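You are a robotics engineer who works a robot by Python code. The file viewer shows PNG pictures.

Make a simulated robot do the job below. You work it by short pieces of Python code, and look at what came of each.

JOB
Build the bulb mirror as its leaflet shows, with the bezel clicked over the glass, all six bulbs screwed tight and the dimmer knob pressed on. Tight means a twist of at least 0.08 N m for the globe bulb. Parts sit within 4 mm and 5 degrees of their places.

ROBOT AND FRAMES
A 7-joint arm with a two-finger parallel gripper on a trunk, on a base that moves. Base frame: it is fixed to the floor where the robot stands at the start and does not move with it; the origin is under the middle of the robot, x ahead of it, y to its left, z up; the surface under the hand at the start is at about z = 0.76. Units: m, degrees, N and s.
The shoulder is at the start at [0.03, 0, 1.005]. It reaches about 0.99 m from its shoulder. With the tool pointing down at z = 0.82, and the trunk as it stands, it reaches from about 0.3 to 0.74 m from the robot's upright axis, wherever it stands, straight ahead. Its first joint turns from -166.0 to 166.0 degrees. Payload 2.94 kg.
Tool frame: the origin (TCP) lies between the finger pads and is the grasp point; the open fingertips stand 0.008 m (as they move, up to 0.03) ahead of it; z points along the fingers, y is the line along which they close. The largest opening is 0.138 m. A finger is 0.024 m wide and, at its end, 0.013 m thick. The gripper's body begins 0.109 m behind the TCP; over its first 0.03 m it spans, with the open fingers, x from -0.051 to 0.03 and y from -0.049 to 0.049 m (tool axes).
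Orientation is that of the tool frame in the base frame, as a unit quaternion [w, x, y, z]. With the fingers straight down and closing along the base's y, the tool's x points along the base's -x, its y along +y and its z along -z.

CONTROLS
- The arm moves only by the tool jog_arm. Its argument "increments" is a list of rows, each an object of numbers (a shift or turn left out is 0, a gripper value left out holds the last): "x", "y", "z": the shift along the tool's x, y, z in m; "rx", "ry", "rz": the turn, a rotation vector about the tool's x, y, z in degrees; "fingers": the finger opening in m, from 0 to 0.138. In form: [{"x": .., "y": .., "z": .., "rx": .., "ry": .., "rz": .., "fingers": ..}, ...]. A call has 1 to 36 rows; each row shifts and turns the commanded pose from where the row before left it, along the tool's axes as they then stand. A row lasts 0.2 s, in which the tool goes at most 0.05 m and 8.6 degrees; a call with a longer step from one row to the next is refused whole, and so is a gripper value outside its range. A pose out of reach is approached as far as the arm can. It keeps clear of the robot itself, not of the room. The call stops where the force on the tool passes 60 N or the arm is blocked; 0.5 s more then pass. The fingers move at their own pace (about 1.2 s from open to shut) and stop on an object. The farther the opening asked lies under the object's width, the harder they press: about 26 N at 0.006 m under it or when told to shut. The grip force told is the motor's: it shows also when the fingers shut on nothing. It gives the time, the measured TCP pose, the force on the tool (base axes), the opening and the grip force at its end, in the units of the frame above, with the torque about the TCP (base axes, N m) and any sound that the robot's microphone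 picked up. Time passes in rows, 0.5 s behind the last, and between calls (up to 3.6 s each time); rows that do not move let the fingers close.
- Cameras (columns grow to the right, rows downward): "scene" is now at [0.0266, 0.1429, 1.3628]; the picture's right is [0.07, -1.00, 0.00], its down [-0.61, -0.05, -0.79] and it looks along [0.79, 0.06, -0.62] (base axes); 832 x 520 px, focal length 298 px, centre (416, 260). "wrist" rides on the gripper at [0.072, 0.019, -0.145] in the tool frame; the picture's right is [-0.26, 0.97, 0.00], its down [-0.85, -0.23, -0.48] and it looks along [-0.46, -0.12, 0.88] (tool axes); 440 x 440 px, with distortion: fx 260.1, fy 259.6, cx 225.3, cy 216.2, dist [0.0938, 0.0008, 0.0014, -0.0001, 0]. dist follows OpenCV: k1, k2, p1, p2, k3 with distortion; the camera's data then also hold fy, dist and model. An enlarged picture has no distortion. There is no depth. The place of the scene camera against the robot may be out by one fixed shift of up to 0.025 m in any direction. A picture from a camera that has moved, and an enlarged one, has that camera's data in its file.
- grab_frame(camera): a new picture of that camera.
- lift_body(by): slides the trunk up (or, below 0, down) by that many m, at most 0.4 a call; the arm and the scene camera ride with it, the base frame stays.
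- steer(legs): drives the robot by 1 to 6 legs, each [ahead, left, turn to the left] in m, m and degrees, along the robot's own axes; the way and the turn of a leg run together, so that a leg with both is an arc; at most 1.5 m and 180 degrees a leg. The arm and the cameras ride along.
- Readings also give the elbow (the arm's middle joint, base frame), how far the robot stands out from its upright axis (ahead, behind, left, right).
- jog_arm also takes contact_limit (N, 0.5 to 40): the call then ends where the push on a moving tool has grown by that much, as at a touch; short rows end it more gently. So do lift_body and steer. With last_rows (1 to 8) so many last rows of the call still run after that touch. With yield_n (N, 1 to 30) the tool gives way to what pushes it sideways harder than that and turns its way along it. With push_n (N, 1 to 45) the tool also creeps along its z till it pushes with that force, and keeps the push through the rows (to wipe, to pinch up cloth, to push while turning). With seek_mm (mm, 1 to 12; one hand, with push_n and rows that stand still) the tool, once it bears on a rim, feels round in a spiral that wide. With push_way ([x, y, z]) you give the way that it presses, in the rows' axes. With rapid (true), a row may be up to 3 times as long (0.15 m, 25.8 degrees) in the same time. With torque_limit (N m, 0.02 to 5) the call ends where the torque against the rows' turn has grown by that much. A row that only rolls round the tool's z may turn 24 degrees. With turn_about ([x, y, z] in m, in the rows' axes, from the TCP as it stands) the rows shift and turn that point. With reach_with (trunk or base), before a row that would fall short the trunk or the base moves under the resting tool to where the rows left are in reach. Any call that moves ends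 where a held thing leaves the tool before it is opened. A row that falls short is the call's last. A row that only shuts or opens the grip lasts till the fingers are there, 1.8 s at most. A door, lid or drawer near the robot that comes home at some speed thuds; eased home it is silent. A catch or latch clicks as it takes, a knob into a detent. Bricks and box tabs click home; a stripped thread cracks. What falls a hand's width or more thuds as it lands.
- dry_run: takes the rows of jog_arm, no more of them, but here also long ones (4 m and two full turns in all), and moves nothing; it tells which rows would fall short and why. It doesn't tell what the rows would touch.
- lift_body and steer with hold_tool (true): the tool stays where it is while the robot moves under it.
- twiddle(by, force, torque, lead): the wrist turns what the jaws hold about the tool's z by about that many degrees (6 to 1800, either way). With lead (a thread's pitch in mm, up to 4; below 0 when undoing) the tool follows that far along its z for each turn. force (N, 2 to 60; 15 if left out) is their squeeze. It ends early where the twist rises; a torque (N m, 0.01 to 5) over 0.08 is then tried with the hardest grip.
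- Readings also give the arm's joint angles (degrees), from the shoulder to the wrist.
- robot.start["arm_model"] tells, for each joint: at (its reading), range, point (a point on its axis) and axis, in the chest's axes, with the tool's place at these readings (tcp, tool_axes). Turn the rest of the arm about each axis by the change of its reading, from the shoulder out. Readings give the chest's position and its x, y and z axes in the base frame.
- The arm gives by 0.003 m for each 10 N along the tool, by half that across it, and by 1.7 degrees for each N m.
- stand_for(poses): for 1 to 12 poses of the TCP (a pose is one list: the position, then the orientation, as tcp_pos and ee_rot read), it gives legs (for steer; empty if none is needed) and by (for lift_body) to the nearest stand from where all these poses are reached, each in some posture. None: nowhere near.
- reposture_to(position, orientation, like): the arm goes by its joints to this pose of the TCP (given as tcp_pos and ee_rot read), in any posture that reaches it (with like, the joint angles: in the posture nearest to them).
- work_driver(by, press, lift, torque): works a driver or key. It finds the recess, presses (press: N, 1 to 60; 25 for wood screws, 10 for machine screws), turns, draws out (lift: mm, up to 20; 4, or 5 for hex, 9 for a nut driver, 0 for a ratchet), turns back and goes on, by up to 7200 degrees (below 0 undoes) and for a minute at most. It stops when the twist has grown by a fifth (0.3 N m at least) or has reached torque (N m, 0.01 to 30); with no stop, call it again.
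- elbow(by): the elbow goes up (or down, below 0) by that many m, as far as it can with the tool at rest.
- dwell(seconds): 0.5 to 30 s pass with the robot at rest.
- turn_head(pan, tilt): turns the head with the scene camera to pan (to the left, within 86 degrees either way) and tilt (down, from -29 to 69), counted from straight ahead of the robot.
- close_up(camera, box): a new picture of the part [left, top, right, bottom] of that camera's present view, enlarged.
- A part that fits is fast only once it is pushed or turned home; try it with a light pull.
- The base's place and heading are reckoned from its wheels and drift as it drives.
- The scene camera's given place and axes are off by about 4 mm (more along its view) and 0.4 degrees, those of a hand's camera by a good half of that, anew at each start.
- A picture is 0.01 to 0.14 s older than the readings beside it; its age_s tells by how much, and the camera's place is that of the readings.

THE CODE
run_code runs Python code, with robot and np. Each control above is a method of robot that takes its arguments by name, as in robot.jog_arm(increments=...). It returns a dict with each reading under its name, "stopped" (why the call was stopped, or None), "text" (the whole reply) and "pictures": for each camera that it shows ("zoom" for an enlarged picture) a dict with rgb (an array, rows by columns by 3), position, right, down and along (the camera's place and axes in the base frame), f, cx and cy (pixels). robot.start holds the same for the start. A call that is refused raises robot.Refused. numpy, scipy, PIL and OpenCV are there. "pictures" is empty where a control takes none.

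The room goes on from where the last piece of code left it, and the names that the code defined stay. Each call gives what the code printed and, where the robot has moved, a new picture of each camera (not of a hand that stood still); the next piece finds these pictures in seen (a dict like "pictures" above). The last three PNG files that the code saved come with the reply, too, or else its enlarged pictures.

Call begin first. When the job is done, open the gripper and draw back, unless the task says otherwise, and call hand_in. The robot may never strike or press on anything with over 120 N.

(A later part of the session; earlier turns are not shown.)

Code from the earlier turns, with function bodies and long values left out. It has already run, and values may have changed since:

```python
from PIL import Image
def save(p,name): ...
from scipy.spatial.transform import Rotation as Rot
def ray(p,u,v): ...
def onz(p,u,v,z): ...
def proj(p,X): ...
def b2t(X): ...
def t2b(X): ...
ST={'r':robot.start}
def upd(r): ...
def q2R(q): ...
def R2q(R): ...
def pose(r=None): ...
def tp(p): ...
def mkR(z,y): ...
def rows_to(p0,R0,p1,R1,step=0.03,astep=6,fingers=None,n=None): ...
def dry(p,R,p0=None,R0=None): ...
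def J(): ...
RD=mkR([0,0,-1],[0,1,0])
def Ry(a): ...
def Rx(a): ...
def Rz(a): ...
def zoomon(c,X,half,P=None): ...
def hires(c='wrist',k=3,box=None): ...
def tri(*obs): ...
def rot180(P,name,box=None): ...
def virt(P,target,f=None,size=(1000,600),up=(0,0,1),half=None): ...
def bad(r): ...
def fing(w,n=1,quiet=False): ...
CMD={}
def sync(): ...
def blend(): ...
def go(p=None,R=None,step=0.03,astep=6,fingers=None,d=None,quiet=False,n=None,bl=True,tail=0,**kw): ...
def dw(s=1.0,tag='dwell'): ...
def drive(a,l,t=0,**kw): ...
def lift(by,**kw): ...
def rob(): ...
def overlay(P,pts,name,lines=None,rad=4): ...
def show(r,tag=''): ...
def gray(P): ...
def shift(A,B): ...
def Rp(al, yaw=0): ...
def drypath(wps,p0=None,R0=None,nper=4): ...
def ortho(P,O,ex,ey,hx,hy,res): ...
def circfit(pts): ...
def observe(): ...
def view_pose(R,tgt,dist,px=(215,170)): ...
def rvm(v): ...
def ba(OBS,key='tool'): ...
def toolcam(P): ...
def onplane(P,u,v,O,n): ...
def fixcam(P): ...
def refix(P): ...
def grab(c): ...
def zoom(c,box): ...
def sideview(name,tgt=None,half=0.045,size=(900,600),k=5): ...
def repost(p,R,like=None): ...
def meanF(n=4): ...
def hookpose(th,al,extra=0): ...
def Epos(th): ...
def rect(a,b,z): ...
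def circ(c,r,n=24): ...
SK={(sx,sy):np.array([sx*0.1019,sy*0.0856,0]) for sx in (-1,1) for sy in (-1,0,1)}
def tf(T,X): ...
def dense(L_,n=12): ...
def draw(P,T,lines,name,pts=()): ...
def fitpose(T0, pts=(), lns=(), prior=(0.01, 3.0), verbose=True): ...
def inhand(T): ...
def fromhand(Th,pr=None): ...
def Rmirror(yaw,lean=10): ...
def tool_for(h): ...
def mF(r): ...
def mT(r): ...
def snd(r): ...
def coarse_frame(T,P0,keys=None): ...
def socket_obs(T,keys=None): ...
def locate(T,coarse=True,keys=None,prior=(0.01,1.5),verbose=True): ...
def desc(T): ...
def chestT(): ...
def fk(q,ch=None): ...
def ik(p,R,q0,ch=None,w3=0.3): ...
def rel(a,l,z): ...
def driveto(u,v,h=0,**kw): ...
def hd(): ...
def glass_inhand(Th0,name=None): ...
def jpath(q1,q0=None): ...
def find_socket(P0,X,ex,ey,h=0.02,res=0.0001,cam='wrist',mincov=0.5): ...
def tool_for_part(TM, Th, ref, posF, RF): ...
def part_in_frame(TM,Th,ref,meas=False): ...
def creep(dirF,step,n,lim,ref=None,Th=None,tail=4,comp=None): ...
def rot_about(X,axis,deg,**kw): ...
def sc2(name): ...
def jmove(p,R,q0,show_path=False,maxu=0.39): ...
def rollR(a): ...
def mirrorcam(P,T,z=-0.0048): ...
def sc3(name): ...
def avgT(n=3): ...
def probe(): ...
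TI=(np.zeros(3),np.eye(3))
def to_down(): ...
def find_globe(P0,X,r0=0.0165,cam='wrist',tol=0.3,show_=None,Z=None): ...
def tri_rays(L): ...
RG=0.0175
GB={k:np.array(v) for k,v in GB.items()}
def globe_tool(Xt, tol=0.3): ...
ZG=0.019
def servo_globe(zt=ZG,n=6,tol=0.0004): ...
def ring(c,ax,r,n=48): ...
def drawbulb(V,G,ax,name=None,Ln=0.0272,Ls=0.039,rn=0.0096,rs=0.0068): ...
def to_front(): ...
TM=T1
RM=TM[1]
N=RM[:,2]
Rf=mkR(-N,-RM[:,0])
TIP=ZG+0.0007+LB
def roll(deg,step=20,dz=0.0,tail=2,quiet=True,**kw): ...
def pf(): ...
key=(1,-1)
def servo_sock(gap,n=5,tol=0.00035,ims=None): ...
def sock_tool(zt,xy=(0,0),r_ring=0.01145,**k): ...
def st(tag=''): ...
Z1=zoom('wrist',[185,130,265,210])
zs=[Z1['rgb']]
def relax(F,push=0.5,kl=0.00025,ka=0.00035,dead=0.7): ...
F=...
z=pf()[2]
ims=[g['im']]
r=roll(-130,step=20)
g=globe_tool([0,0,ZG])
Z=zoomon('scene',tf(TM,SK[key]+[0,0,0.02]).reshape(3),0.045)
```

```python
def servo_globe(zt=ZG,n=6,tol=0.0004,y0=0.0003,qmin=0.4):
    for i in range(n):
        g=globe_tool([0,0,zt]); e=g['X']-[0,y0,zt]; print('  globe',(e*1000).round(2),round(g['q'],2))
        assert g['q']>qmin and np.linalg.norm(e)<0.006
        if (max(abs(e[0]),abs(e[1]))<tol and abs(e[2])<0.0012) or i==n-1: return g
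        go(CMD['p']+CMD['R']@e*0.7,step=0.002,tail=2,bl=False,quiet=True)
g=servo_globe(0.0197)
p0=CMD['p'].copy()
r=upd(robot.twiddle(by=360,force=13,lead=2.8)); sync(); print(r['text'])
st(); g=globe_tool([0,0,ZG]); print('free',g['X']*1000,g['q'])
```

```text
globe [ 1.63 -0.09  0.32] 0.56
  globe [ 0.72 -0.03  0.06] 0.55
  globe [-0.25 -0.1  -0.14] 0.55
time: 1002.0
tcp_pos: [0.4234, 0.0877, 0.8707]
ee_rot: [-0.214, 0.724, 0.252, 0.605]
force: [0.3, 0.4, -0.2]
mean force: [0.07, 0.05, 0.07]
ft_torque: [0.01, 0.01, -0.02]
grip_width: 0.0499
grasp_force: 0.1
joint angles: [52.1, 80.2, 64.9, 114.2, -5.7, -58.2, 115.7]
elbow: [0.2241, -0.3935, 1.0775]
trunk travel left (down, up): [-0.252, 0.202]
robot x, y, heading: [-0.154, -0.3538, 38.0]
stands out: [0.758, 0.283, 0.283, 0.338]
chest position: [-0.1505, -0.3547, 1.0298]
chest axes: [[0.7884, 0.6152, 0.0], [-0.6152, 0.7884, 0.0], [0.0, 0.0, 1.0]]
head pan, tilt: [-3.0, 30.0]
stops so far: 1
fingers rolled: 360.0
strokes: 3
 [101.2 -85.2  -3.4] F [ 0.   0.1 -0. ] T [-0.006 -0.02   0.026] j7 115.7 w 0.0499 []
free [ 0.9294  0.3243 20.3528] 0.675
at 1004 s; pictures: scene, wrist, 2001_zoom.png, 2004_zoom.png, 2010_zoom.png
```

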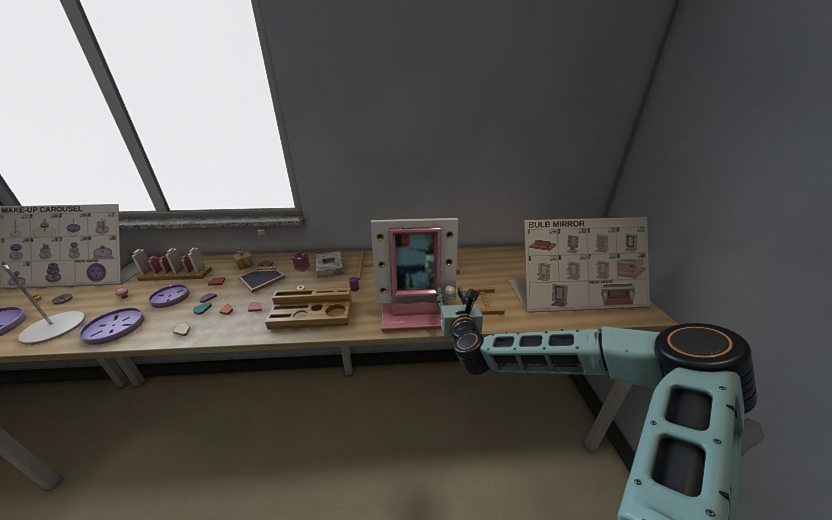

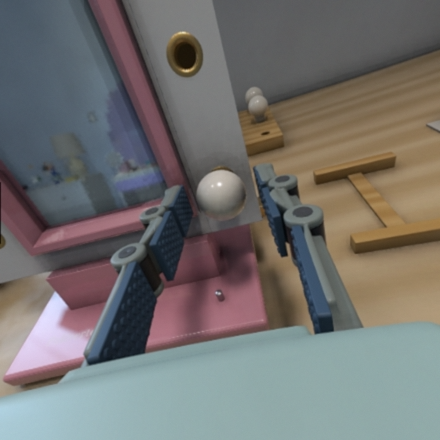

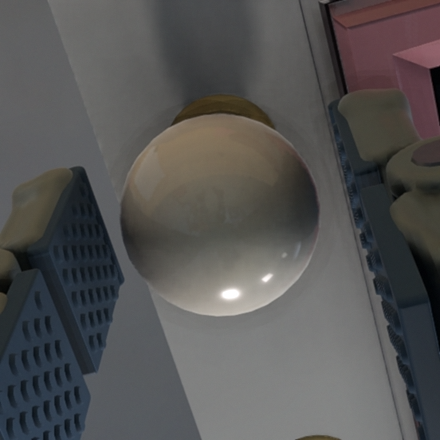

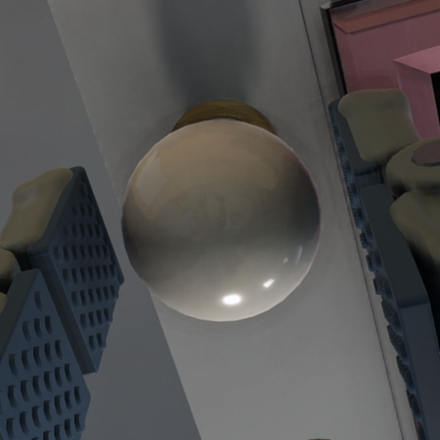

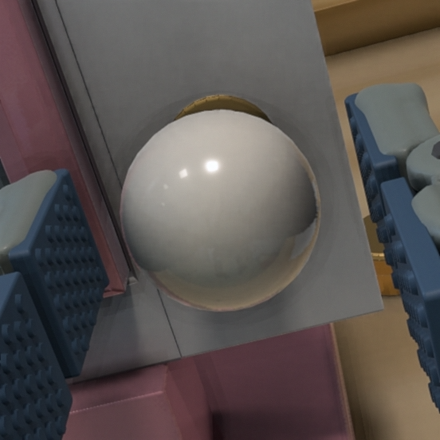

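```python
r=roll(-180,step=20); J()
for i in range(3): go(CMD['p'],tail=2,quiet=True)
g=servo_globe(0.0197); st()
Z1=zoomon('scene',tf(TM,SK[key]+[0,0,0.02]).reshape(3),0.045)
r=upd(robot.twiddle(by=720,force=13,lead=2.8)); sync(); print(r['text'][r['text'].find('stops so far'):]); J()
st(); g=globe_tool([0,0,ZG]); print('free',g['X']*1000,g['q'])
Z2=zoomon('scene',tf(TM,SK[key]+[0,0,0.02]).reshape(3),0.045)
Image.fromarray(np.vstack([Z1['rgb'],Z2['rgb']]).astype(np.uint8)).save('z.png')
```

```text
joints [5.7, 48.6, 4.9, 114.2, -3.2, -62.4, -2.5] robot [-0.154, -0.3538, 38.0] trunk [-0.252, 0.202] elbow [-0.0139 -0.2131  1.2433]
  globe [0.69 0.53 0.67] 0.59
  globe [-0.22  0.56  0.42] 0.57
  globe [-0.06 -0.42 -0.64] 0.6
  globe [-2.49 -1.06  4.06] 0.6
  globe [ 2.68 -0.13 -2.83] 0.63
  globe [ 0.88  1.11 -1.44] 0.59
 [102.7 -85.5  -5.3] F [-0.1  0.2  0.1] T [-0.012  0.003 -0.027] j7 -2.3 w 0.0499 []
stops so far: 1
fingers rolled: 346.0
strokes: 5
stopped: it turns too hard, or the strokes slip, at about 0.48 N m
joints [35.4, 59.9, 41.6, 113.3, -4.1, -60.5, 72.6] robot [-0.154, -0.3538, 38.0] trunk [-0.25, 0.204] elbow [-0.0262 -0.358   1.1897]
 [103.3 -84.6 -10.5] F [ 0.1 -0.1  0.1] T [0.01  0.004 0.004] j7 72.6 w 0.0495 []
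free [ 1.5818  0.2179 18.7827] 0.7083333333333334
at 1047 s; pictures: scene, wrist, z.png
```

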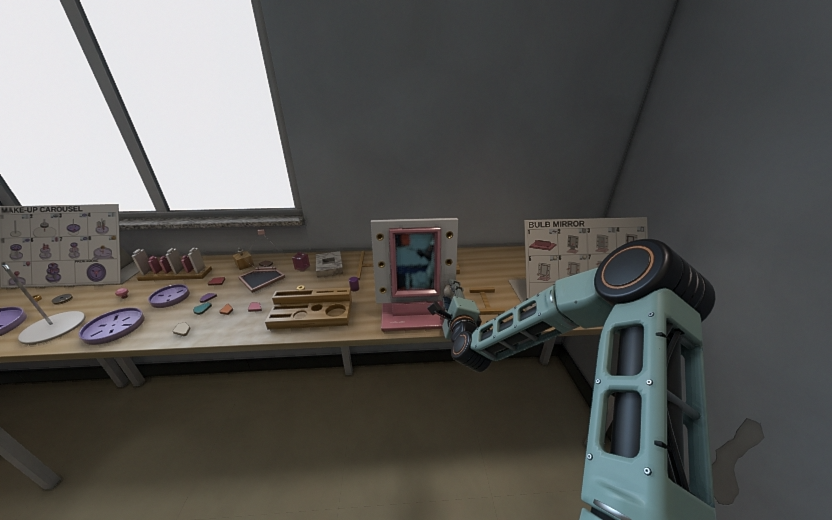

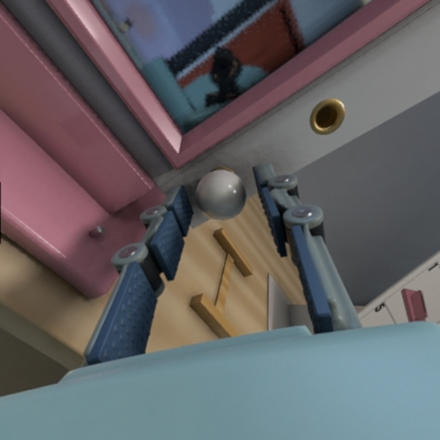

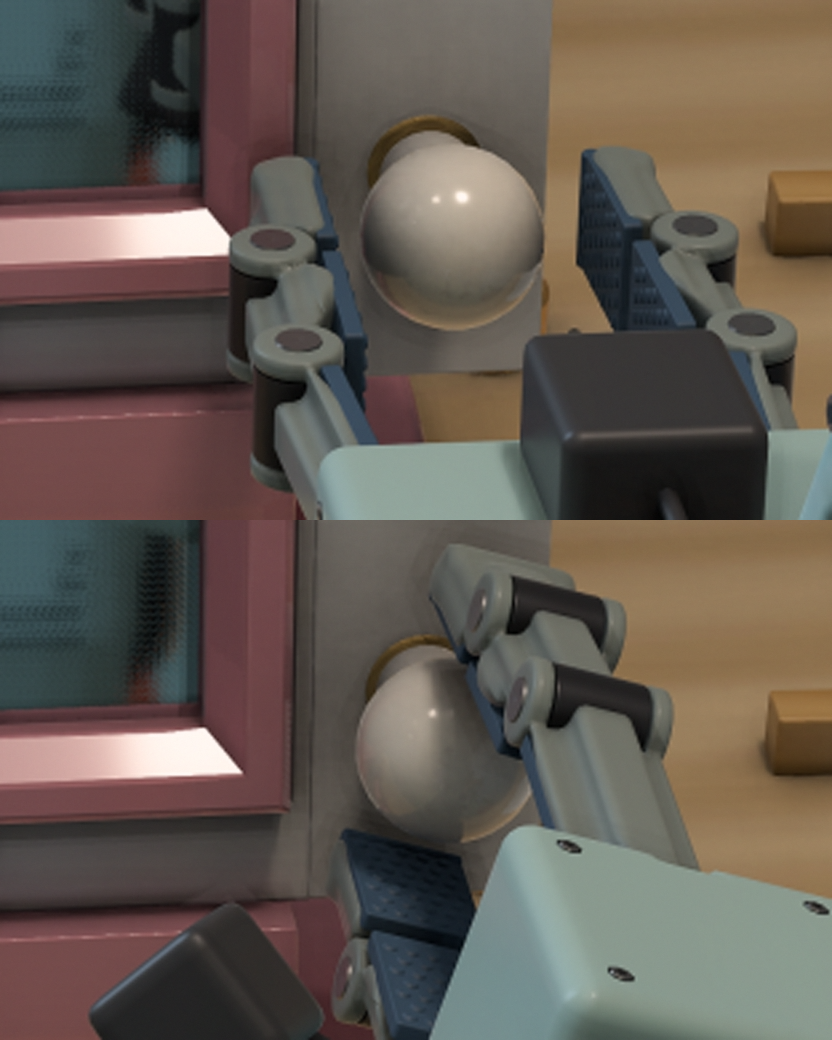

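```python
print(r['text']); print({k:v for k,v in r.items() if k not in('text','pictures')})
ang=np.degrees(Rot.from_matrix(Rf.T@CMD['R']).as_rotvec()); print(ang)
r2=roll(-ang[2],step=20); J()
for i in range(3): go(CMD['p'],tail=2,quiet=True)
g=globe_tool([0,0,ZG]); print('free',g['X']*1000,g['q'])
Z2=zoomon('scene',tf(TM,SK[key]+[0,0,0.02]).reshape(3),0.045); save(Z2,'z.png'); Image.fromarray(g['im']).save('g.png')
```

```text
time: 1045.1
tcp_pos: [0.43, 0.0908, 0.87]
ee_rot: [0.191, 0.433, 0.632, 0.613]
force: [-0.2, -0.2, 0.1]
mean force: [0.0, -0.01, -0.1]
ft_torque: [-0.04, -0.01, 0.01]
grip_width: 0.0495
grasp_force: 0.1
joint angles: [35.4, 59.9, 41.6, 113.3, -4.1, -60.5, 72.6]
elbow: [0.1977, -0.2996, 1.1897]
trunk travel left (down, up): [-0.25, 0.204]
robot x, y, heading: [-0.154, -0.3538, 38.0]
stands out: [0.767, 0.283, 0.283, 0.283]
chest position: [-0.1505, -0.3547, 1.0298]
chest axes: [[0.7884, 0.6152, 0.0], [-0.6152, 0.7884, 0.0], [0.0, 0.0, 1.0]]
head pan, tilt: [-3.0, 30.0]
stops so far: 1
fingers rolled: 346.0
strokes: 5
stopped: it turns too hard, or the strokes slip, at about 0.48 N m
{'stopped': 'it turns too hard, or the strokes slip, at about 0.48 N m', 'time': 1045.1, 'tcp_pos': [0.43, 0.0908, 0.87], 'ee_rot': [0.191, 0.433, 0.632, 0.613], 'force': [-0.2, -0.2, 0.1], 'mean force': [0.0, -0.01, -0.1], 'ft_torque': [-0.04, -0.01, 0.01], 'grip_width': 0.0495, 'grasp_force': 0.1, 'joint angles': [35.4, 59.9, 41.6, 113.3, -4.1, -60.5, 72.6], 'elbow': [0.1977, -0.2996, 1.1897], 'trunk travel left (down, up)': [-0.25, 0.204], 'robot x, y, heading': [-0.154, -0.3538, 38.0], 'stands out': [0.767, 0.283, 0.283, 0.283], 'chest position': [-0.1505, -0.3547, 1.0298], 'chest axes': [[0.7884, 0.6152, 0.0], [-0.6152, 0.7884, 0.0], [0.0, 0.0, 1.0]], 'head pan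, tilt': [-3.0, 30.0], 'stops so far': 1, 'fingers rolled': 346.0, 'strokes': 5}
[  0.5502  -0.526  107.1515]
joints [5.2, 49.1, 4.8, 113.4, -2.0, -62.4, -3.3] robot [-0.154, -0.3538, 38.0] trunk [-0.25, 0.204] elbow [-0.0144 -0.2124  1.2395]
free [ 0.4065  1.932  18.8755] 0.5916666666666667
at 1050 s; pictures: scene, wrist, z.png, g.png
```

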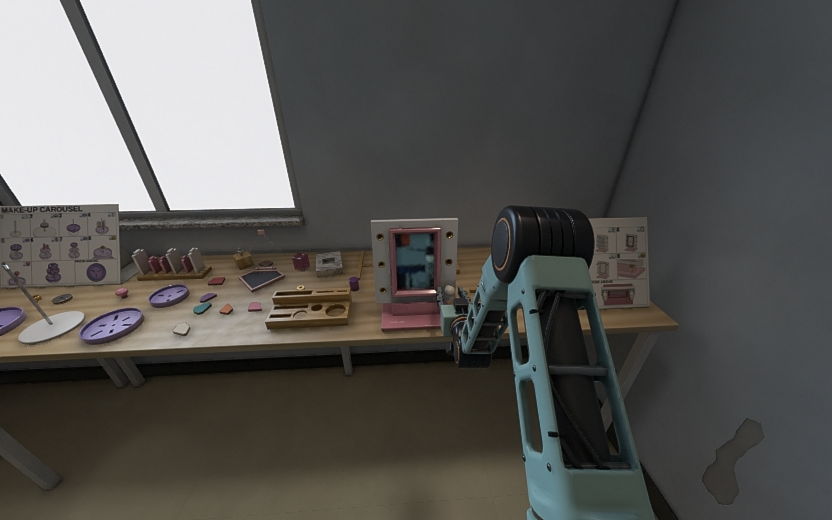

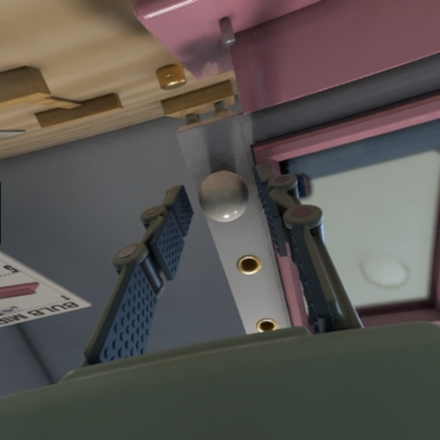

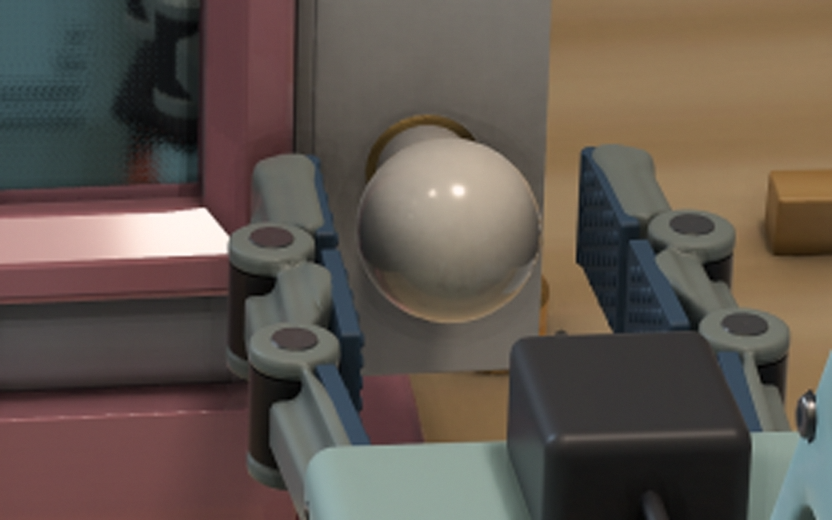

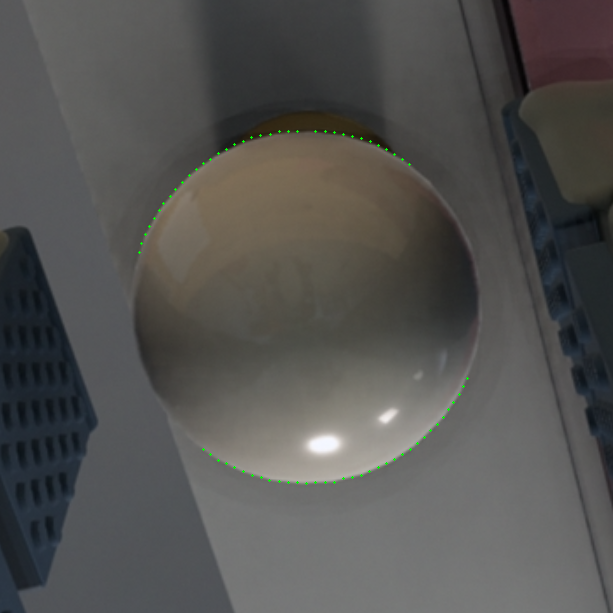

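```python
CMD['R']=CMD['R']  # keep
go(R=Rf,tail=2,bl=False,quiet=True)
def gmed(zt,n=3):
    L=[globe_tool([0,0,zt],tol=0.15) for i in range(n)]; L=[g for g in L if g and g['q']>0.4]
    return np.median([g['X'] for g in L],0),np.mean([g['q'] for g in L])
def servo_globe(zt=0.0197,n=5,tol=0.00045,y0=0.0003,kz=0.6):
    for i in range(n):
        X,q=gmed(zt); e=X-[0,y0,zt]; print('  globe',(e*1000).round(2),round(q,2))
        assert np.linalg.norm(e)<0.006
        if (max(abs(e[0]),abs(e[1]))<tol and abs(e[2])<0.0012) or i==n-1: return X
        go(CMD['p']+CMD['R']@(e*[0.7,0.7,kz]),step=0.002,tail=2,bl=False,quiet=True)
servo_globe()
W0F,T0=avgT(6)
r=fing(0.030,n=4); F,T=st('grip'); relax(F,push=0)
for i in range(8):
    r=roll(1.5,step=0.75,tail=1); F,T=st(str(i))
    if abs(T[2])>0.13: break
```

```text
globe [ 0.38  0.75 -0.85] 0.6
  globe [ 0.43  0.56 -0.89] 0.59
  globe [ 0.4   0.57 -0.86] 0.59
  globe [ 0.4  -0.52 -0.9 ] 0.61
  globe [-0.74  0.58 -0.05] 0.59
 p [ 0.3943 -0.1896  0.8678] z [ 0.985  0.019 -0.171] y [-0.019  1.     0.002] F [-0.9  0.6  0.5] T [-0.02  0.    0.  ] w 0.0343 g 12.5 Fmean [0.08 0.53 0.17]
grip [102.6 -86.4  -7.5] F [-0.3  0.2  0.1] T [ 0.002 -0.002 -0.025] j7 -3.0 w 0.0343 []
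0 [102.6 -86.4  -7.5] F [-0.3  0.2 -0. ] T [-0.006 -0.051  0.138] j7 -1.9 w 0.0343 []
at 1062 s; pictures: scene, wrist, 2086_zoom.png, 2088_zoom.png, 2090_zoom.png
```

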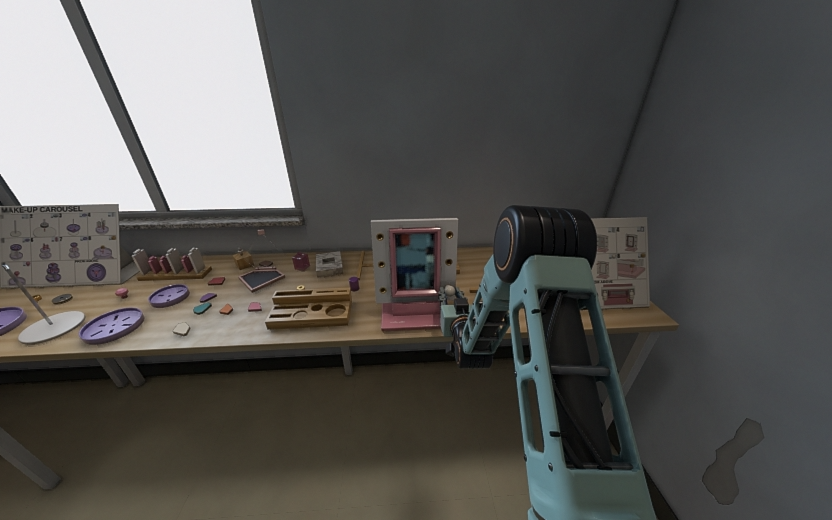

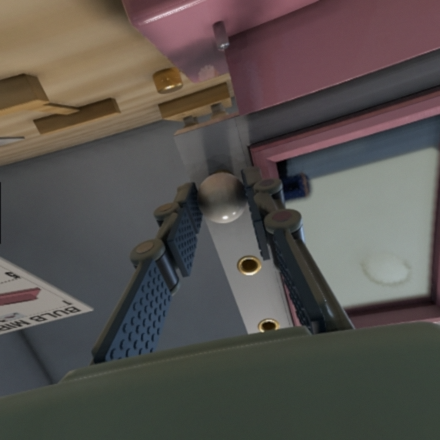

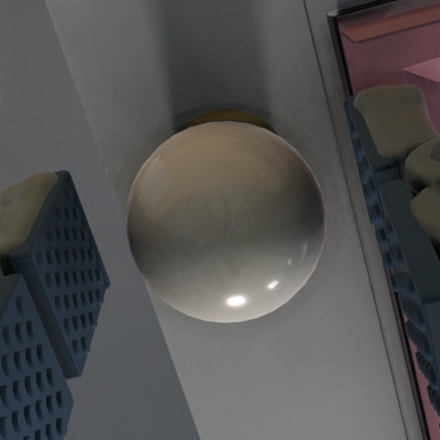

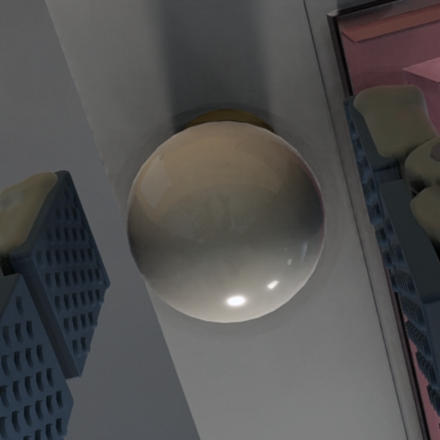

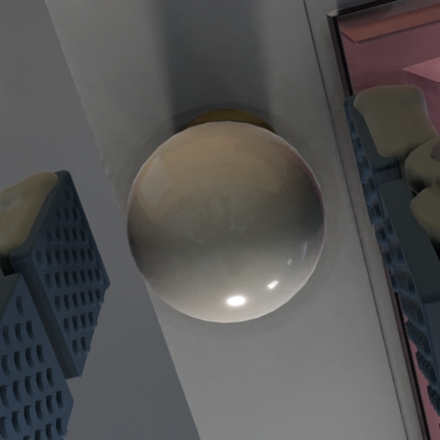

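```python
F,T=avgT(8); print(((T-T0)@RM).round(3),((F-W0F)@RM).round(2))
r=roll(1.0,step=1,tail=1); F,T=avgT(6); print(((T-T0)@RM).round(3),((F-W0F)@RM).round(2),snd(r))
r=fing(0.046,n=3); st()
r=go(CMD['p']+N*0.04,step=0.01,tail=1); print(snd(r))
r=go(tf(TM,[0.05,-0.02,0.16]).reshape(3),Rf,tail=3); J()
T1,ob=locate(TM,coarse=False,keys=[k for k in SK if k!=(1,-1)]); desc(T1); desc(TM)
Z=hires('wrist',2); Image.fromarray(Z['rgb']).save('h0.png')
```

```text
[ 0.005 -0.078  0.11 ] [-0.33  0.21 -0.04]
[ 0.011 -0.075  0.118] [-0.19  0.14  0.06] []
 p [ 0.3944 -0.1897  0.8679] z [ 0.985  0.02  -0.173] y [-0.014  0.999  0.038] F [-0.   0.3 -0.3] T [0.   0.   0.02] w 0.046 g 0.0 Fmean [-0.16  0.16  0.05]
 [102.6 -86.4  -7.5] F [-0.2  0.1 -0. ] T [-0.014 -0.013 -0.001] j7 -1.2 w 0.046 []
 p [ 0.3533 -0.1919  0.8771] z [ 0.985  0.018 -0.172] y [-0.012  0.999  0.036] F [-0.1  1.   0. ] T [-0.01  0.01 -0.04] w 0.046 g 0.1
[]
 p [ 0.2976 -0.1395  0.9539] z [ 0.984  0.021 -0.178] y [-0.021  1.     0.003] F [-0.4  0.  -0.2] T [-0.02  0.03 -0.02] w 0.046 g 0.0 Fmean [-0.38 -0.22  0.46]
joints [0.9, 29.2, 8.5, 134.3, 7.0, -63.5, -6.1] robot [-0.154, -0.3538, 38.0] trunk [-0.25, 0.204] elbow [-0.1018 -0.1839  1.3242]
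5 sockets
fit: rms 0.53 shift mm [-1.  -0.6  0.6] +- [0.3 0.2 0.1] rot [-0.06 -0.14  0.08] +- [0.06 0.23 0.27]
origin [ 0.4549 -0.0871  0.9456] yaw 1.4 lean 9.82 roll -0.01
origin [ 0.4558 -0.0865  0.945 ] yaw 1.33 lean 9.96 roll -0.07
at 1075 s; pictures: scene, wrist, h0.png
```

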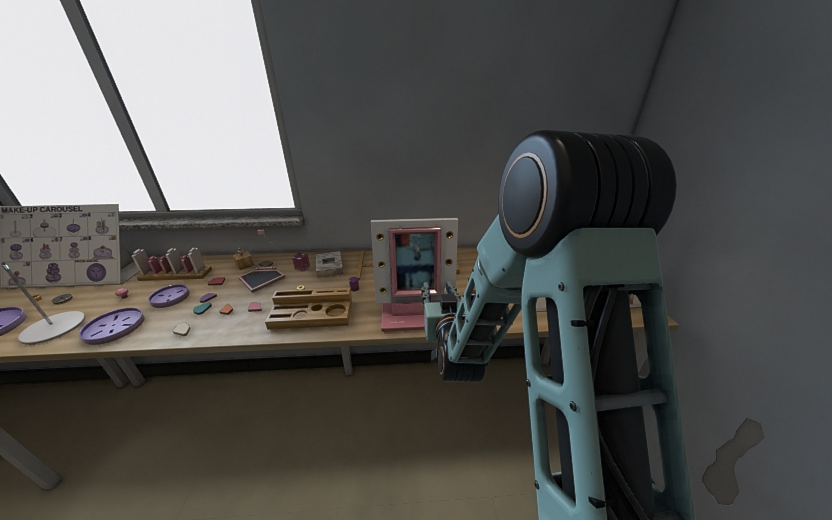

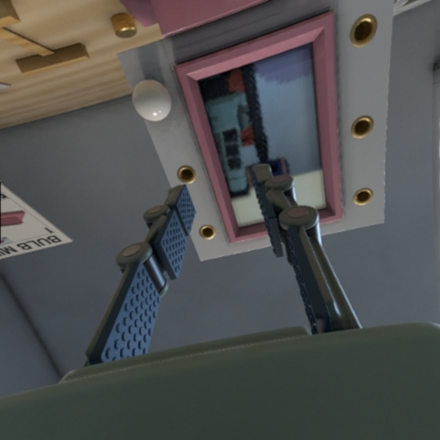

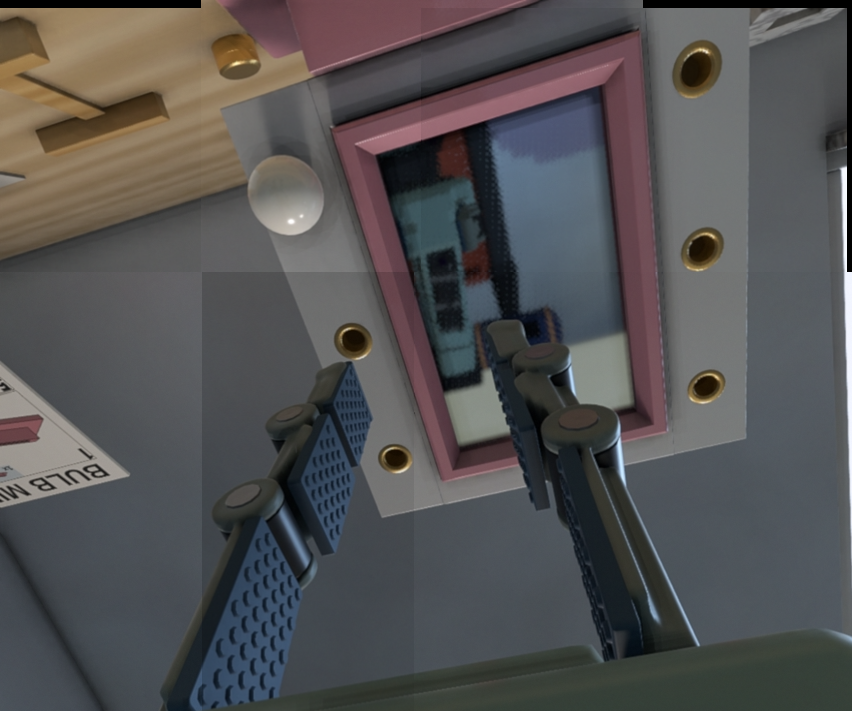

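```python
r=go(tf(TM,[0.1026,-0.0864,TIP-0.0075+0.045]).reshape(3),Rf,fingers=0.046,tail=2)
X,q=gmed(0.0197+0.045); print(X*1000,q)
r=go(CMD['p']+CMD['R']@np.r_[(X[:2]-[0,0.0003])*0.6,0.045],step=0.008,tail=2,bl=False)
servo_globe(n=3)
W0F,T0=avgT(6)
r=fing(0.028,n=4); F,T=st('grip'); relax(F,push=0)
for i in range(6):
    r=roll(1.5,step=0.75,tail=1); F,T=st(str(i))
    if abs(T[2])>0.19: break
F,T=avgT(6); print(((T-T0)@RM).round(3))
r=fing(0.046,n=3); st()
r=go(CMD['p']+N*0.04,step=0.01,tail=1); print(snd(r)); save(grab('wrist'),'w.png')
```

```text
p [ 0.3506 -0.1897  0.8757] z [ 0.984  0.024 -0.178] y [-0.024  1.     0.003] F [-0.2 -0.4 -0.9] T [-0.03  0.01  0.  ] w 0.046 g 0.1 Fmean [ 0.15 -0.09  0.  ]
[-1.5977 -0.0918 63.5365] 0.7833333333333333
 p [ 0.395  -0.1906  0.87  ] z [ 0.984  0.024 -0.178] y [-0.024  1.     0.003] F [ 0.1  0.6 -0.2] T [-0.01 -0.01 -0.01] w 0.046 g 0.1 Fmean [ 0.61  0.21 -0.05]
  globe [ 0.01  0.78 -0.14] 0.62
  globe [-0.18 -0.28  0.87] 0.6
 p [ 0.393  -0.1902  0.869 ] z [ 0.986  0.023 -0.168] y [-0.023  1.     0.003] F [ 0.4 -0.5  0.8] T [-0.01  0.04 -0.01] w 0.0344 g 20.0 Fmean [ 0.15 -0.09  0.15]
grip [101.8 -85.7  -8. ] F [-0.1 -0.  -0.1] T [0.    0.023 0.006] j7 -2.6 w 0.0344 []
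0 [101.8 -85.7  -8. ] F [2.3 0.2 0.1] T [-0.012 -0.099  0.14 ] j7 -1.8 w 0.0344 []
1 [101.8 -85.7  -8. ] F [3.9 0.  0.3] T [-0.019 -0.066  0.241] j7 -0.9 w 0.0344 []
[-0.028  0.009  0.211]
 p [ 0.3929 -0.1898  0.8702] z [ 0.985  0.025 -0.17 ] y [-0.017  0.999  0.051] F [-0.8  0.3  0.3] T [ 0.   -0.01 -0.01] w 0.046 g 0.0 Fmean [-0.01 -0.06 -0.12]
 [101.8 -85.7  -8. ] F [ 0.2  0.  -0.2] T [-0.026 -0.019 -0.027] j7 -0.3 w 0.046 []
 p [ 0.3543 -0.1902  0.8781] z [ 0.985  0.025 -0.17 ] y [-0.017  0.999  0.051] F [-0.3  0.3  1.2] T [-0.04 -0.01 -0.01] w 0.046 g 0.1
[]
at 1098 s; pictures: scene, wrist, w.png
```

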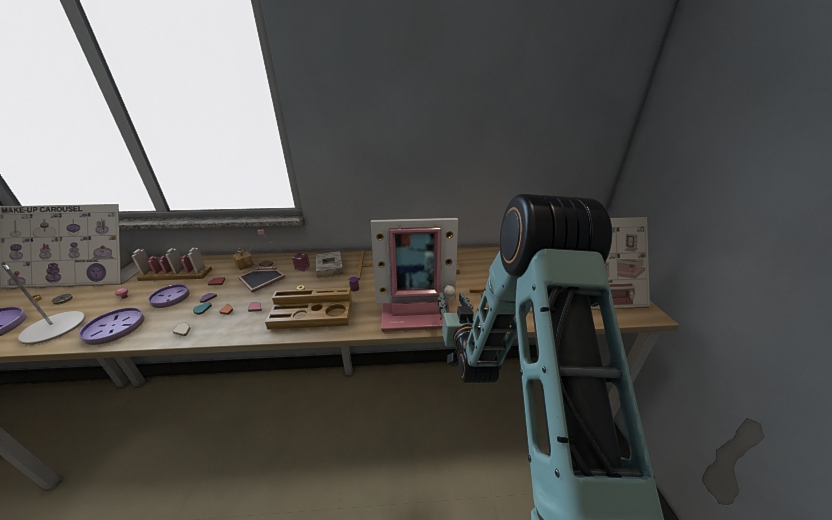

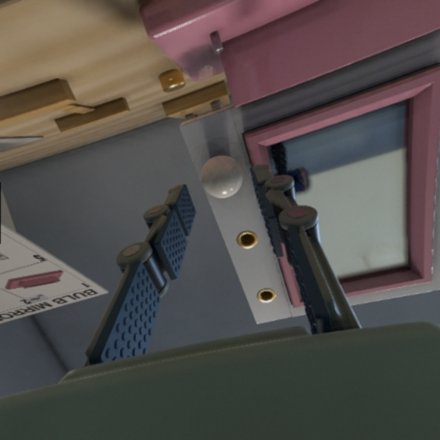

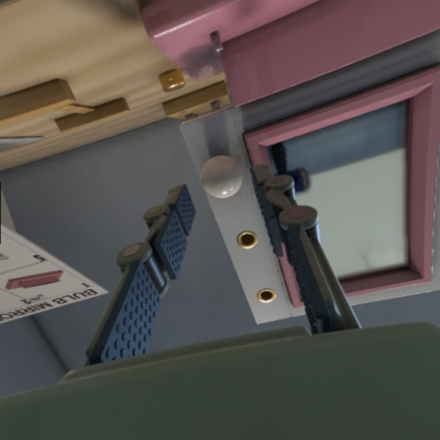

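```python
def leave_front():
    pF=pf()
    go(tf(TM,[pF[0],max(pF[1],0.0),0.165]).reshape(3),Rf,fingers=0.047,quiet=True) if pF[2]>0.085 else 1/0
    c,h=rob(); driveto(-0.41,c[1],0)
    to_down()
def to_tray(k):
    lift(0.13)
    go(rel(0.48,0,1.18),Rz(hd())@RD,quiet=True)
    c,h=rob()
    if abs(c[1]+0.245)>0.06: driveto(-0.30,-0.235,0)
    driveto(0.115,-0.255,0)
    go([GB[k][0]-0.02,-0.27,1.16],RD,quiet=True)
    go([GB[k][0],GB[k][1]-0.01,0.97],RD,tail=3); J()
    P=grab('wrist'); return P
leave_front()
k='nL'; P=to_tray(k)
g=find_globe(P,GB[k],RG,tol=0.35); print(g['X'],g['q'],GB[k]); Image.fromarray(g['im']).save('g.png')
```

```text
robot at (array([-0.4057, -0.1909]), np.float64(0.6999999999999957))
 p [ 0.2535 -0.1822  1.0007] z [ 0.927  0.012 -0.375] y [-0.013  1.     0.001] F [ 0.1  0.5 -0.9] T [ 0.02 -0.03  0.02] w 0.047 g 0.1
joints [5.0, 17.5, 5.7, 125.9, 1.3, -31.2, -2.6] robot [-0.2052, -0.399, 38.3] trunk [-0.25, 0.204] elbow [-0.235  -0.1977  1.3658]
jmove [-2.7, 11.6, -2.8, 105.4, 0.9, 37.9, -0.9]  
 p [ 0.0539 -0.1852  0.9999] z [ 0.008  0.004 -1.   ] y [-0.014  1.     0.004] F [-0.5  0.4  0.6] T [-0.   -0.05 -0.01] w 0.047 g 0.2
joints [-2.5, 9.3, -2.8, 104.1, 0.7, 66.3, -0.9] robot [-0.2052, -0.399, 38.3] trunk [-0.25, 0.204] elbow [-0.2831 -0.1867  1.377 ]
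lift p [ 0.0537 -0.1863  1.1308] z [-0.001  0.003 -1.   ] y [-0.012  1.     0.003] F [-0.3  1.  -0.4] T [ 0.01  0.01 -0.02] w 0.047 g 0.1
joints [0.0, 9.5, -0.1, 103.5, 0.3, 67.1, -0.5] robot [-0.2052, -0.399, 38.3] trunk [-0.38, 0.074] elbow [-0.2809 -0.1866  1.506 ]
robot at (array([ 0.0983, -0.2543]), np.float64(0.7999999999999972))
 p [ 0.6916 -0.1956  0.9698] z [ 0.001 -0.004 -1.   ] y [ 0.005  1.    -0.004] F [-0.2  0.2 -0.3] T [ 0.01 -0.01  0.02] w 0.047 g 0.1 Fmean [ 0.25  0.15 -0.57]
joints [-5.0, 40.4, -0.3, 83.5, -0.2, 56.0, 6.0] robot [0.2333, -0.1413, 38.4] trunk [-0.378, 0.076] elbow [ 0.3851 -0.2239  1.4103]
[ 0.6883 -0.1835  0.808 ] 1.0 [ 0.693  -0.1876  0.808 ]
at 1115 s; pictures: scene, wrist, g.png
```

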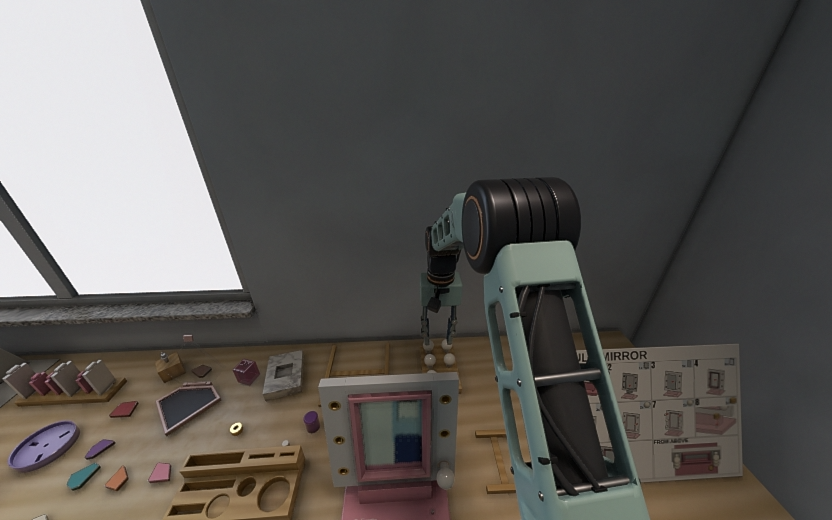

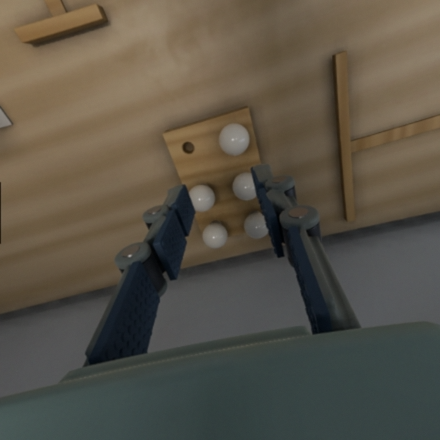

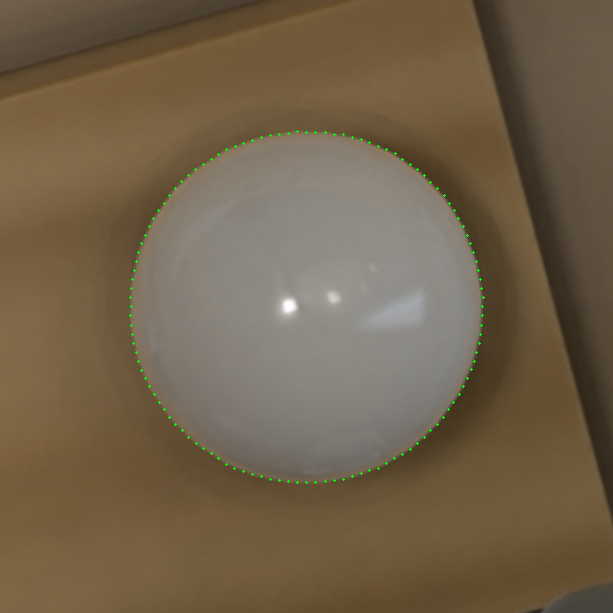

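```python
def pick(k,g):
    global GB
    d=g['X']-GB[k]; d[2]=0; assert np.linalg.norm(d)<0.02 and g['q']>0.6
    GB={kk:v+d for kk,v in GB.items()}
    go(GB[k]+[0,0,0.06],RD,fingers=0.047,tail=3,quiet=True); J()
    X,q=gmed(0.06); print('above',(X*1000).round(1),q); assert np.linalg.norm(X-[0,0,0.06])<0.005
    d=CMD['R']@(X-[0,0.0003,0.0197])
    go(CMD['p']+d*[1,1,0.3],step=0.006,tail=2,bl=False,quiet=True)
    go(CMD['p']+d*[0,0,0.7],step=0.006,tail=3,bl=False)
    servo_globe(n=6,tol=0.0004)
    r=fing(0.039,n=2,quiet=True); r=fing(0.030,n=4); X,q=gmed(0.0197); print('held',(X*1000).round(2),q,snd(r))
    assert 0.033<r['grip_width']<0.036
    r=go(CMD['p']+[0,0,0.006],step=0.002,tail=3,bl=False); assert np.linalg.norm(mF(r))<2.5
    r=go(CMD['p']+[0,0,0.02],step=0.004,tail=2,bl=False,quiet=True); print(snd(r))
    r=go(CMD['p']+[0,0,0.05],step=0.012,tail=3)
    g=globe_tool([0,0,0.0197],tol=0.15); print('lifted',(g['X']*1000).round(2),g['q']); return g['im']
def carry_back(v):
    p=CMD['p']
    go([min(p[0],0.76),-0.28,1.02],RD,step=0.025,quiet=True); go([0.68,-0.29,1.20],RD,quiet=True)
    go(rel(0.50,0,1.24),Rz(hd())@RD,tail=2,quiet=True)
    P=grab('scene'); p,R=pose(); Z=zoomon('scene',p+R@[0,0,0.03],0.04,P)
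    driveto(-0.41,-0.22,0)
    if abs(v+0.22)>0.05: driveto(-0.41,v,0)
    go(rel(0.50,0,1.15),Rz(hd())@RD,quiet=True)
    lift(-0.13)
    to_front()
    go(rel(0.64,0.0,0.99),Rz(hd())@Ry(-80)@RD,quiet=True)
    driveto(-0.325,v,0)
    return Z
im=pick(k,g); Z=carry_back(0.0)
g=globe_tool([0,0,0.0197],tol=0.15); print(g['X']*1000,g['q'])
Image.fromarray(np.hstack([im,g['im']])).save('g.png'); save(Z,'z.png')
```

```text
joints [-6.3, 49.8, -0.2, 85.5, -0.2, 44.6, 7.4] robot [0.2333, -0.1413, 38.4] trunk [-0.378, 0.076] elbow [ 0.4183 -0.2123  1.3641]
above [ 1.8  0.7 57.9] 1.0
 p [ 0.6879 -0.1828  0.8283] z [ 0.001 -0.004 -1.   ] y [ 0.005  1.    -0.004] F [ 0.2 -0.5  0.2] T [0.01 0.01 0.02] w 0.047 g 0.0 Fmean [ 0.06 -0.21 -0.33]
  globe [0.8  0.13 0.31] 1.0
  globe [0.71 0.12 0.53] 1.0
  globe [-0.29 -0.9   0.43] 0.99
  globe [-0.35  0.07  0.49] 1.0
 p [ 0.6871 -0.1831  0.8283] z [ 0.003  0.001 -1.   ] y [0.003 1.    0.001] F [-0.1  0.4  0.8] T [0.03 0.   0.03] w 0.0345 g 12.0 Fmean [0.02 0.03 0.15]
held [-0.19  0.39 19.92] 0.75 []
 p [ 0.6862 -0.1843  0.8353] z [ 0.003  0.001 -1.   ] y [0.003 1.    0.001] F [-0.4 -0.1  0.2] T [ 0.02 -0.   -0.03] w 0.0345 g 11.9 Fmean [ 0.    0.25 -0.18]
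[]
 p [ 0.6861 -0.1838  0.9052] z [ 0.003  0.001 -1.   ] y [0.003 1.    0.001] F [-0.5  0.1  0.3] T [-0.02  0.02  0.02] w 0.0345 g 12.4 Fmean [ 0.1  -0.12  0.21]
lifted [-0.49  0.25 20.59] 0.5083333333333333
robot at (array([-0.3977, -0.2193]), np.float64(1.3999999999999986))
robot at (array([-0.4063, -0.0031]), np.float64(0.19999999999999574))
lift p [ 0.0946 -0.0003  1.0203] z [ 0.001 -0.004 -1.   ] y [-0.006  1.    -0.004] F [0.5 0.8 0.5] T [-0.02  0.01  0.  ] w 0.0345 g 12.3
joints [0.4, 15.1, 0.8, 92.9, -0.5, 71.9, 0.2] robot [-0.3202, -0.2501, 37.8] trunk [-0.248, 0.206] elbow [-0.2513 -0.003   1.3684]
 p [ 0.1924 -0.0011  1.0378] z [ 0.501  0.001 -0.866] y [-0.     1.     0.001] F [-0.   0.3  0.2] T [0.   0.   0.02] w 0.0345 g 12.3
joints [0.6, 10.1, 0.7, 102.6, -0.2, 37.2, 0.2] robot [-0.3202, -0.2501, 37.8] trunk [-0.248, 0.206] elbow [-0.2777 -0.0046  1.3769]
jmove [0.0, 18.3, 0.1, 118.2, 0.1, -28.4, -0.2]  
robot at (array([-0.3264, -0.0007]), np.float64(0.6000000000000014))
[-0.7407  0.0719 20.9188] 0.5833333333333334
at 1149 s; pictures: scene, wrist, g.png, z.png
```

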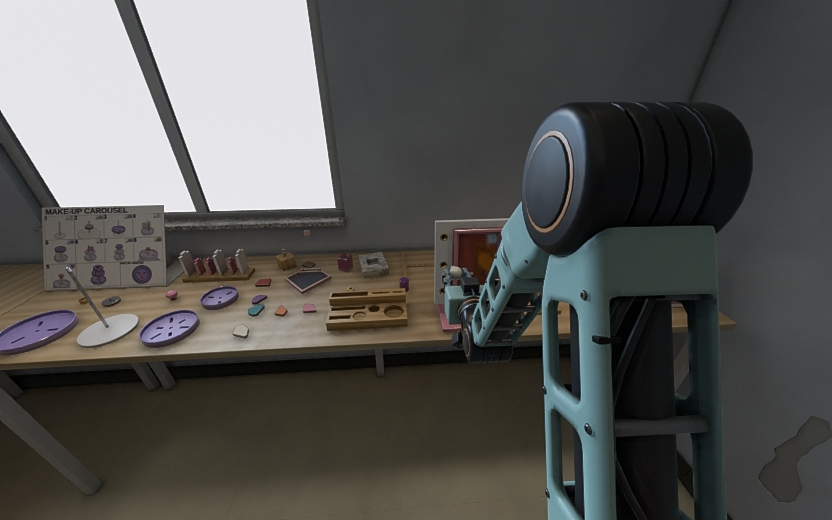

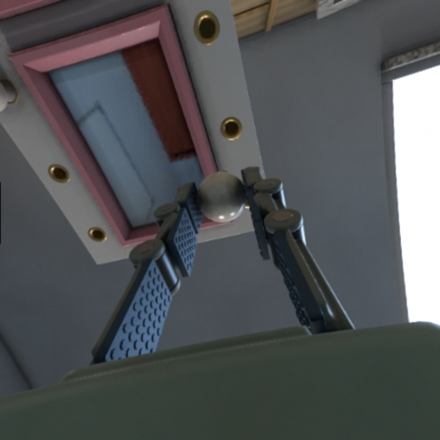

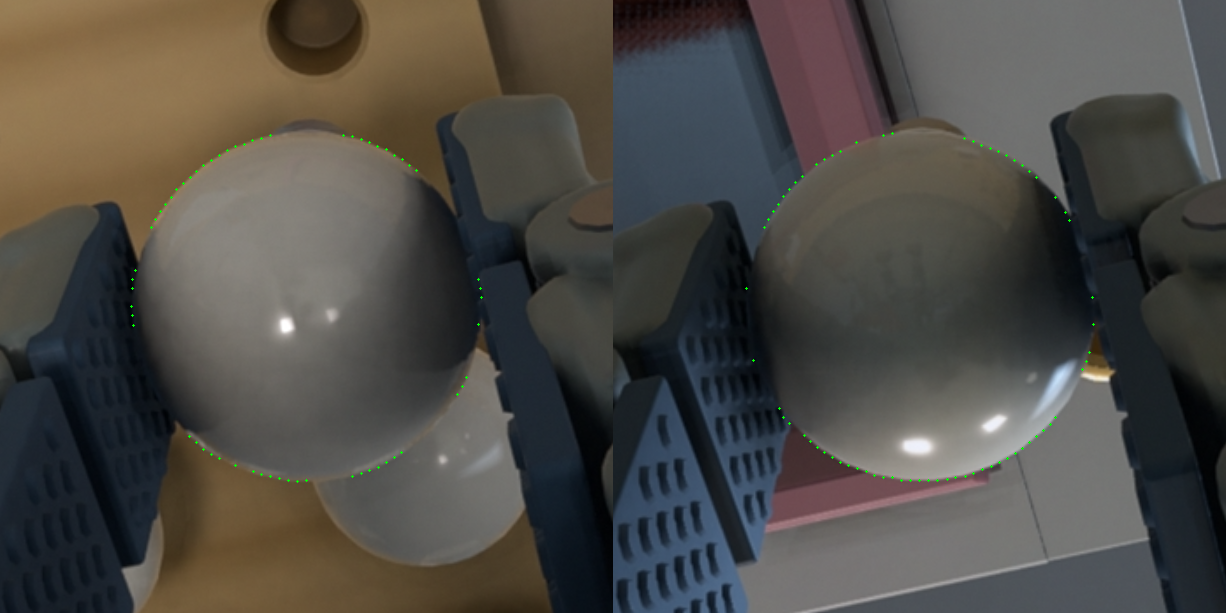

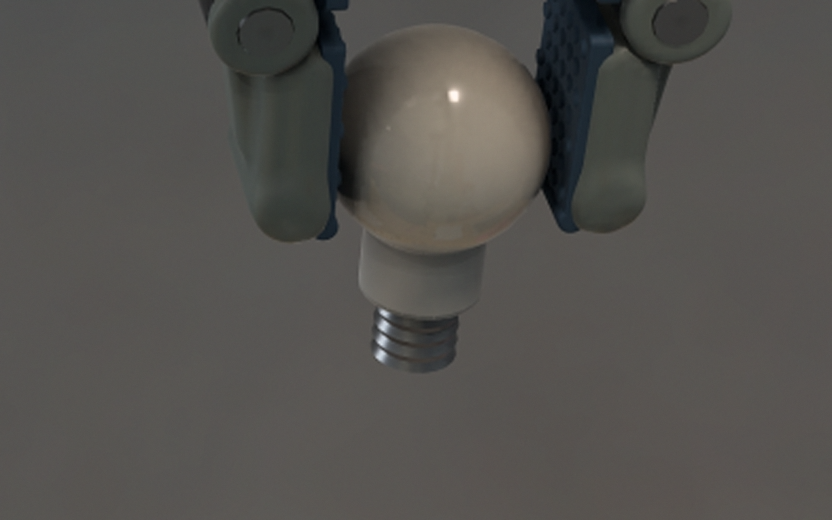

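```python
DONE=[(1,-1)]
def align(key):
    global TM,RM,N,Rf,W0F,T0
    r=go(tf(TM,[0.05*key[0],-0.02,0.165]).reshape(3),Rf,tail=3,quiet=True); J()
    T1,ob=locate(TM,coarse=True,keys=[k for k in SK if k not in DONE]); desc(T1)
    assert len(ob)>=2 and np.linalg.norm(T1[0]-TM[0])<0.025
    TM=T1; RM=TM[1]; N=RM[:,2]; Rf=mkR(-N,-RM[:,0])
    go(tf(TM,SK[key]+[0,0,TIP+0.065]).reshape(3),Rf,tail=2,quiet=True)
    o=sock_tool(pf()[2]); print('far',(o['xy']*1000).round(2),round(o['r']*1000,2),o['cov']); ims=[o['im']]
    roll(-100); J()
    servo_sock(0.05,n=2,ims=ims); servo_sock(0.022,n=3,ims=ims); servo_sock(0.008,n=5,ims=ims,tol=0.0004)
    Image.fromarray(np.hstack(ims)).save('g.png')
def enter(lim=1.3):
    global W0F,T0
    W0F,T0=avgT(6)
    go(CMD['p']-N*0.004,step=0.002,tail=1,bl=False,quiet=True)
    hit=creep([0,0,-1],0.0007,12,lim,ref=[0,0,TIP],Th=TI)
    return hit
key=(-1,-1); align(key); print(enter())
Z=zoom('wrist',[185,130,265,210]); save(Z,'z.png')
```

```text
joints [6.2, 27.7, -2.5, 137.6, -10.4, -65.6, 3.8] robot [-0.2579, -0.1994, 38.2] trunk [-0.249, 0.204] elbow [-0.0992 -0.0221  1.3329]
coarse [-0.001  0.001  0.   ]
3 sockets
fit: rms 0.12 shift mm [-2.2  0.5 -0.2] +- [0.5 0.2 0.1] rot [0.02 0.16 0.64] +- [0.09 1.33 0.35]
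origin [ 0.4537 -0.085   0.9458] yaw 1.97 lean 10.11 roll -0.1
far [0.78 0.38] 11.44 0.9722222222222222
joints [-26.6, 46.6, -28.3, 131.1, 0.9, -73.2, -79.6] robot [-0.2579, -0.1994, 38.2] trunk [-0.249, 0.204] elbow [-0.0368  0.1123  1.2517]
  gap 50.0 off [0.05 0.81] free [0.04 1.11] 11.48 0.92
  gap 50.0 off [0.06 0.81] free [0.05 1.1 ] 11.48 0.92
  gap 22.0 off [-0.72  0.41] free [-0.89  0.65] 11.6 0.61
  gap 22.0 off [0.05 0.06] free [-0.11  0.3 ] 11.6 0.61
  gap 8.0 off [ 0.83 -0.78] free [ 0.63 -0.54] 11.62 0.53
  gap 8.0 off [ 0.44 -0.77] free [ 0.14 -0.56] 11.7 0.53
  gap 8.0 off [-0.88  0.96] free [-1.16  1.14] 11.69 0.5
  gap 8.0 off [0.31 0.11] free [0.02 0.31] 11.69 0.5
[-101.8  -85.8    3.3] [ 0.2 -0.6 -0.1] [ 0.   -0.01  0.03] []
[-101.8  -85.8    2.6] [ 0.3  0.2 -0. ] [0.01 0.   0.05] []
[-101.8  -85.8    1.9] [ 0.5 -0.1 -0.1] [ 0.03  0.   -0.02] []
[-101.8  -85.8    1.2] [ 0.2 -0.2  0.1] [0.03 0.04 0.02] []
[-101.8  -85.8    0.5] [ 1.   0.1 -0.2] [ 0.06 -0.08 -0.03] []
[-101.8  -85.8   -0.2] [0.2 0.4 0.1] [-0.    0.01 -0.03] []
[-101.8  -85.8   -0.9] [-0.1  0.   0.7] [ 0.01  0.04 -0.01] []
[-101.8  -85.8   -1.6] [0.1 0.9 0.6] [-0.03 -0.    0.01] []
[-101.8  -85.8   -2.3] [0.5 0.9 0.7] [-0.01 -0.05 -0.02] []
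[-101.8  -85.8   -3. ] [0.7 1.2 0. ] [-0.01 -0.02 -0.01] []
[-101.8  -85.8   -3.7] [1.5 0.2 2. ] [-0.06 -0.07  0.  ] []
True
at 1180 s; pictures: scene, wrist, g.png, z.png
```

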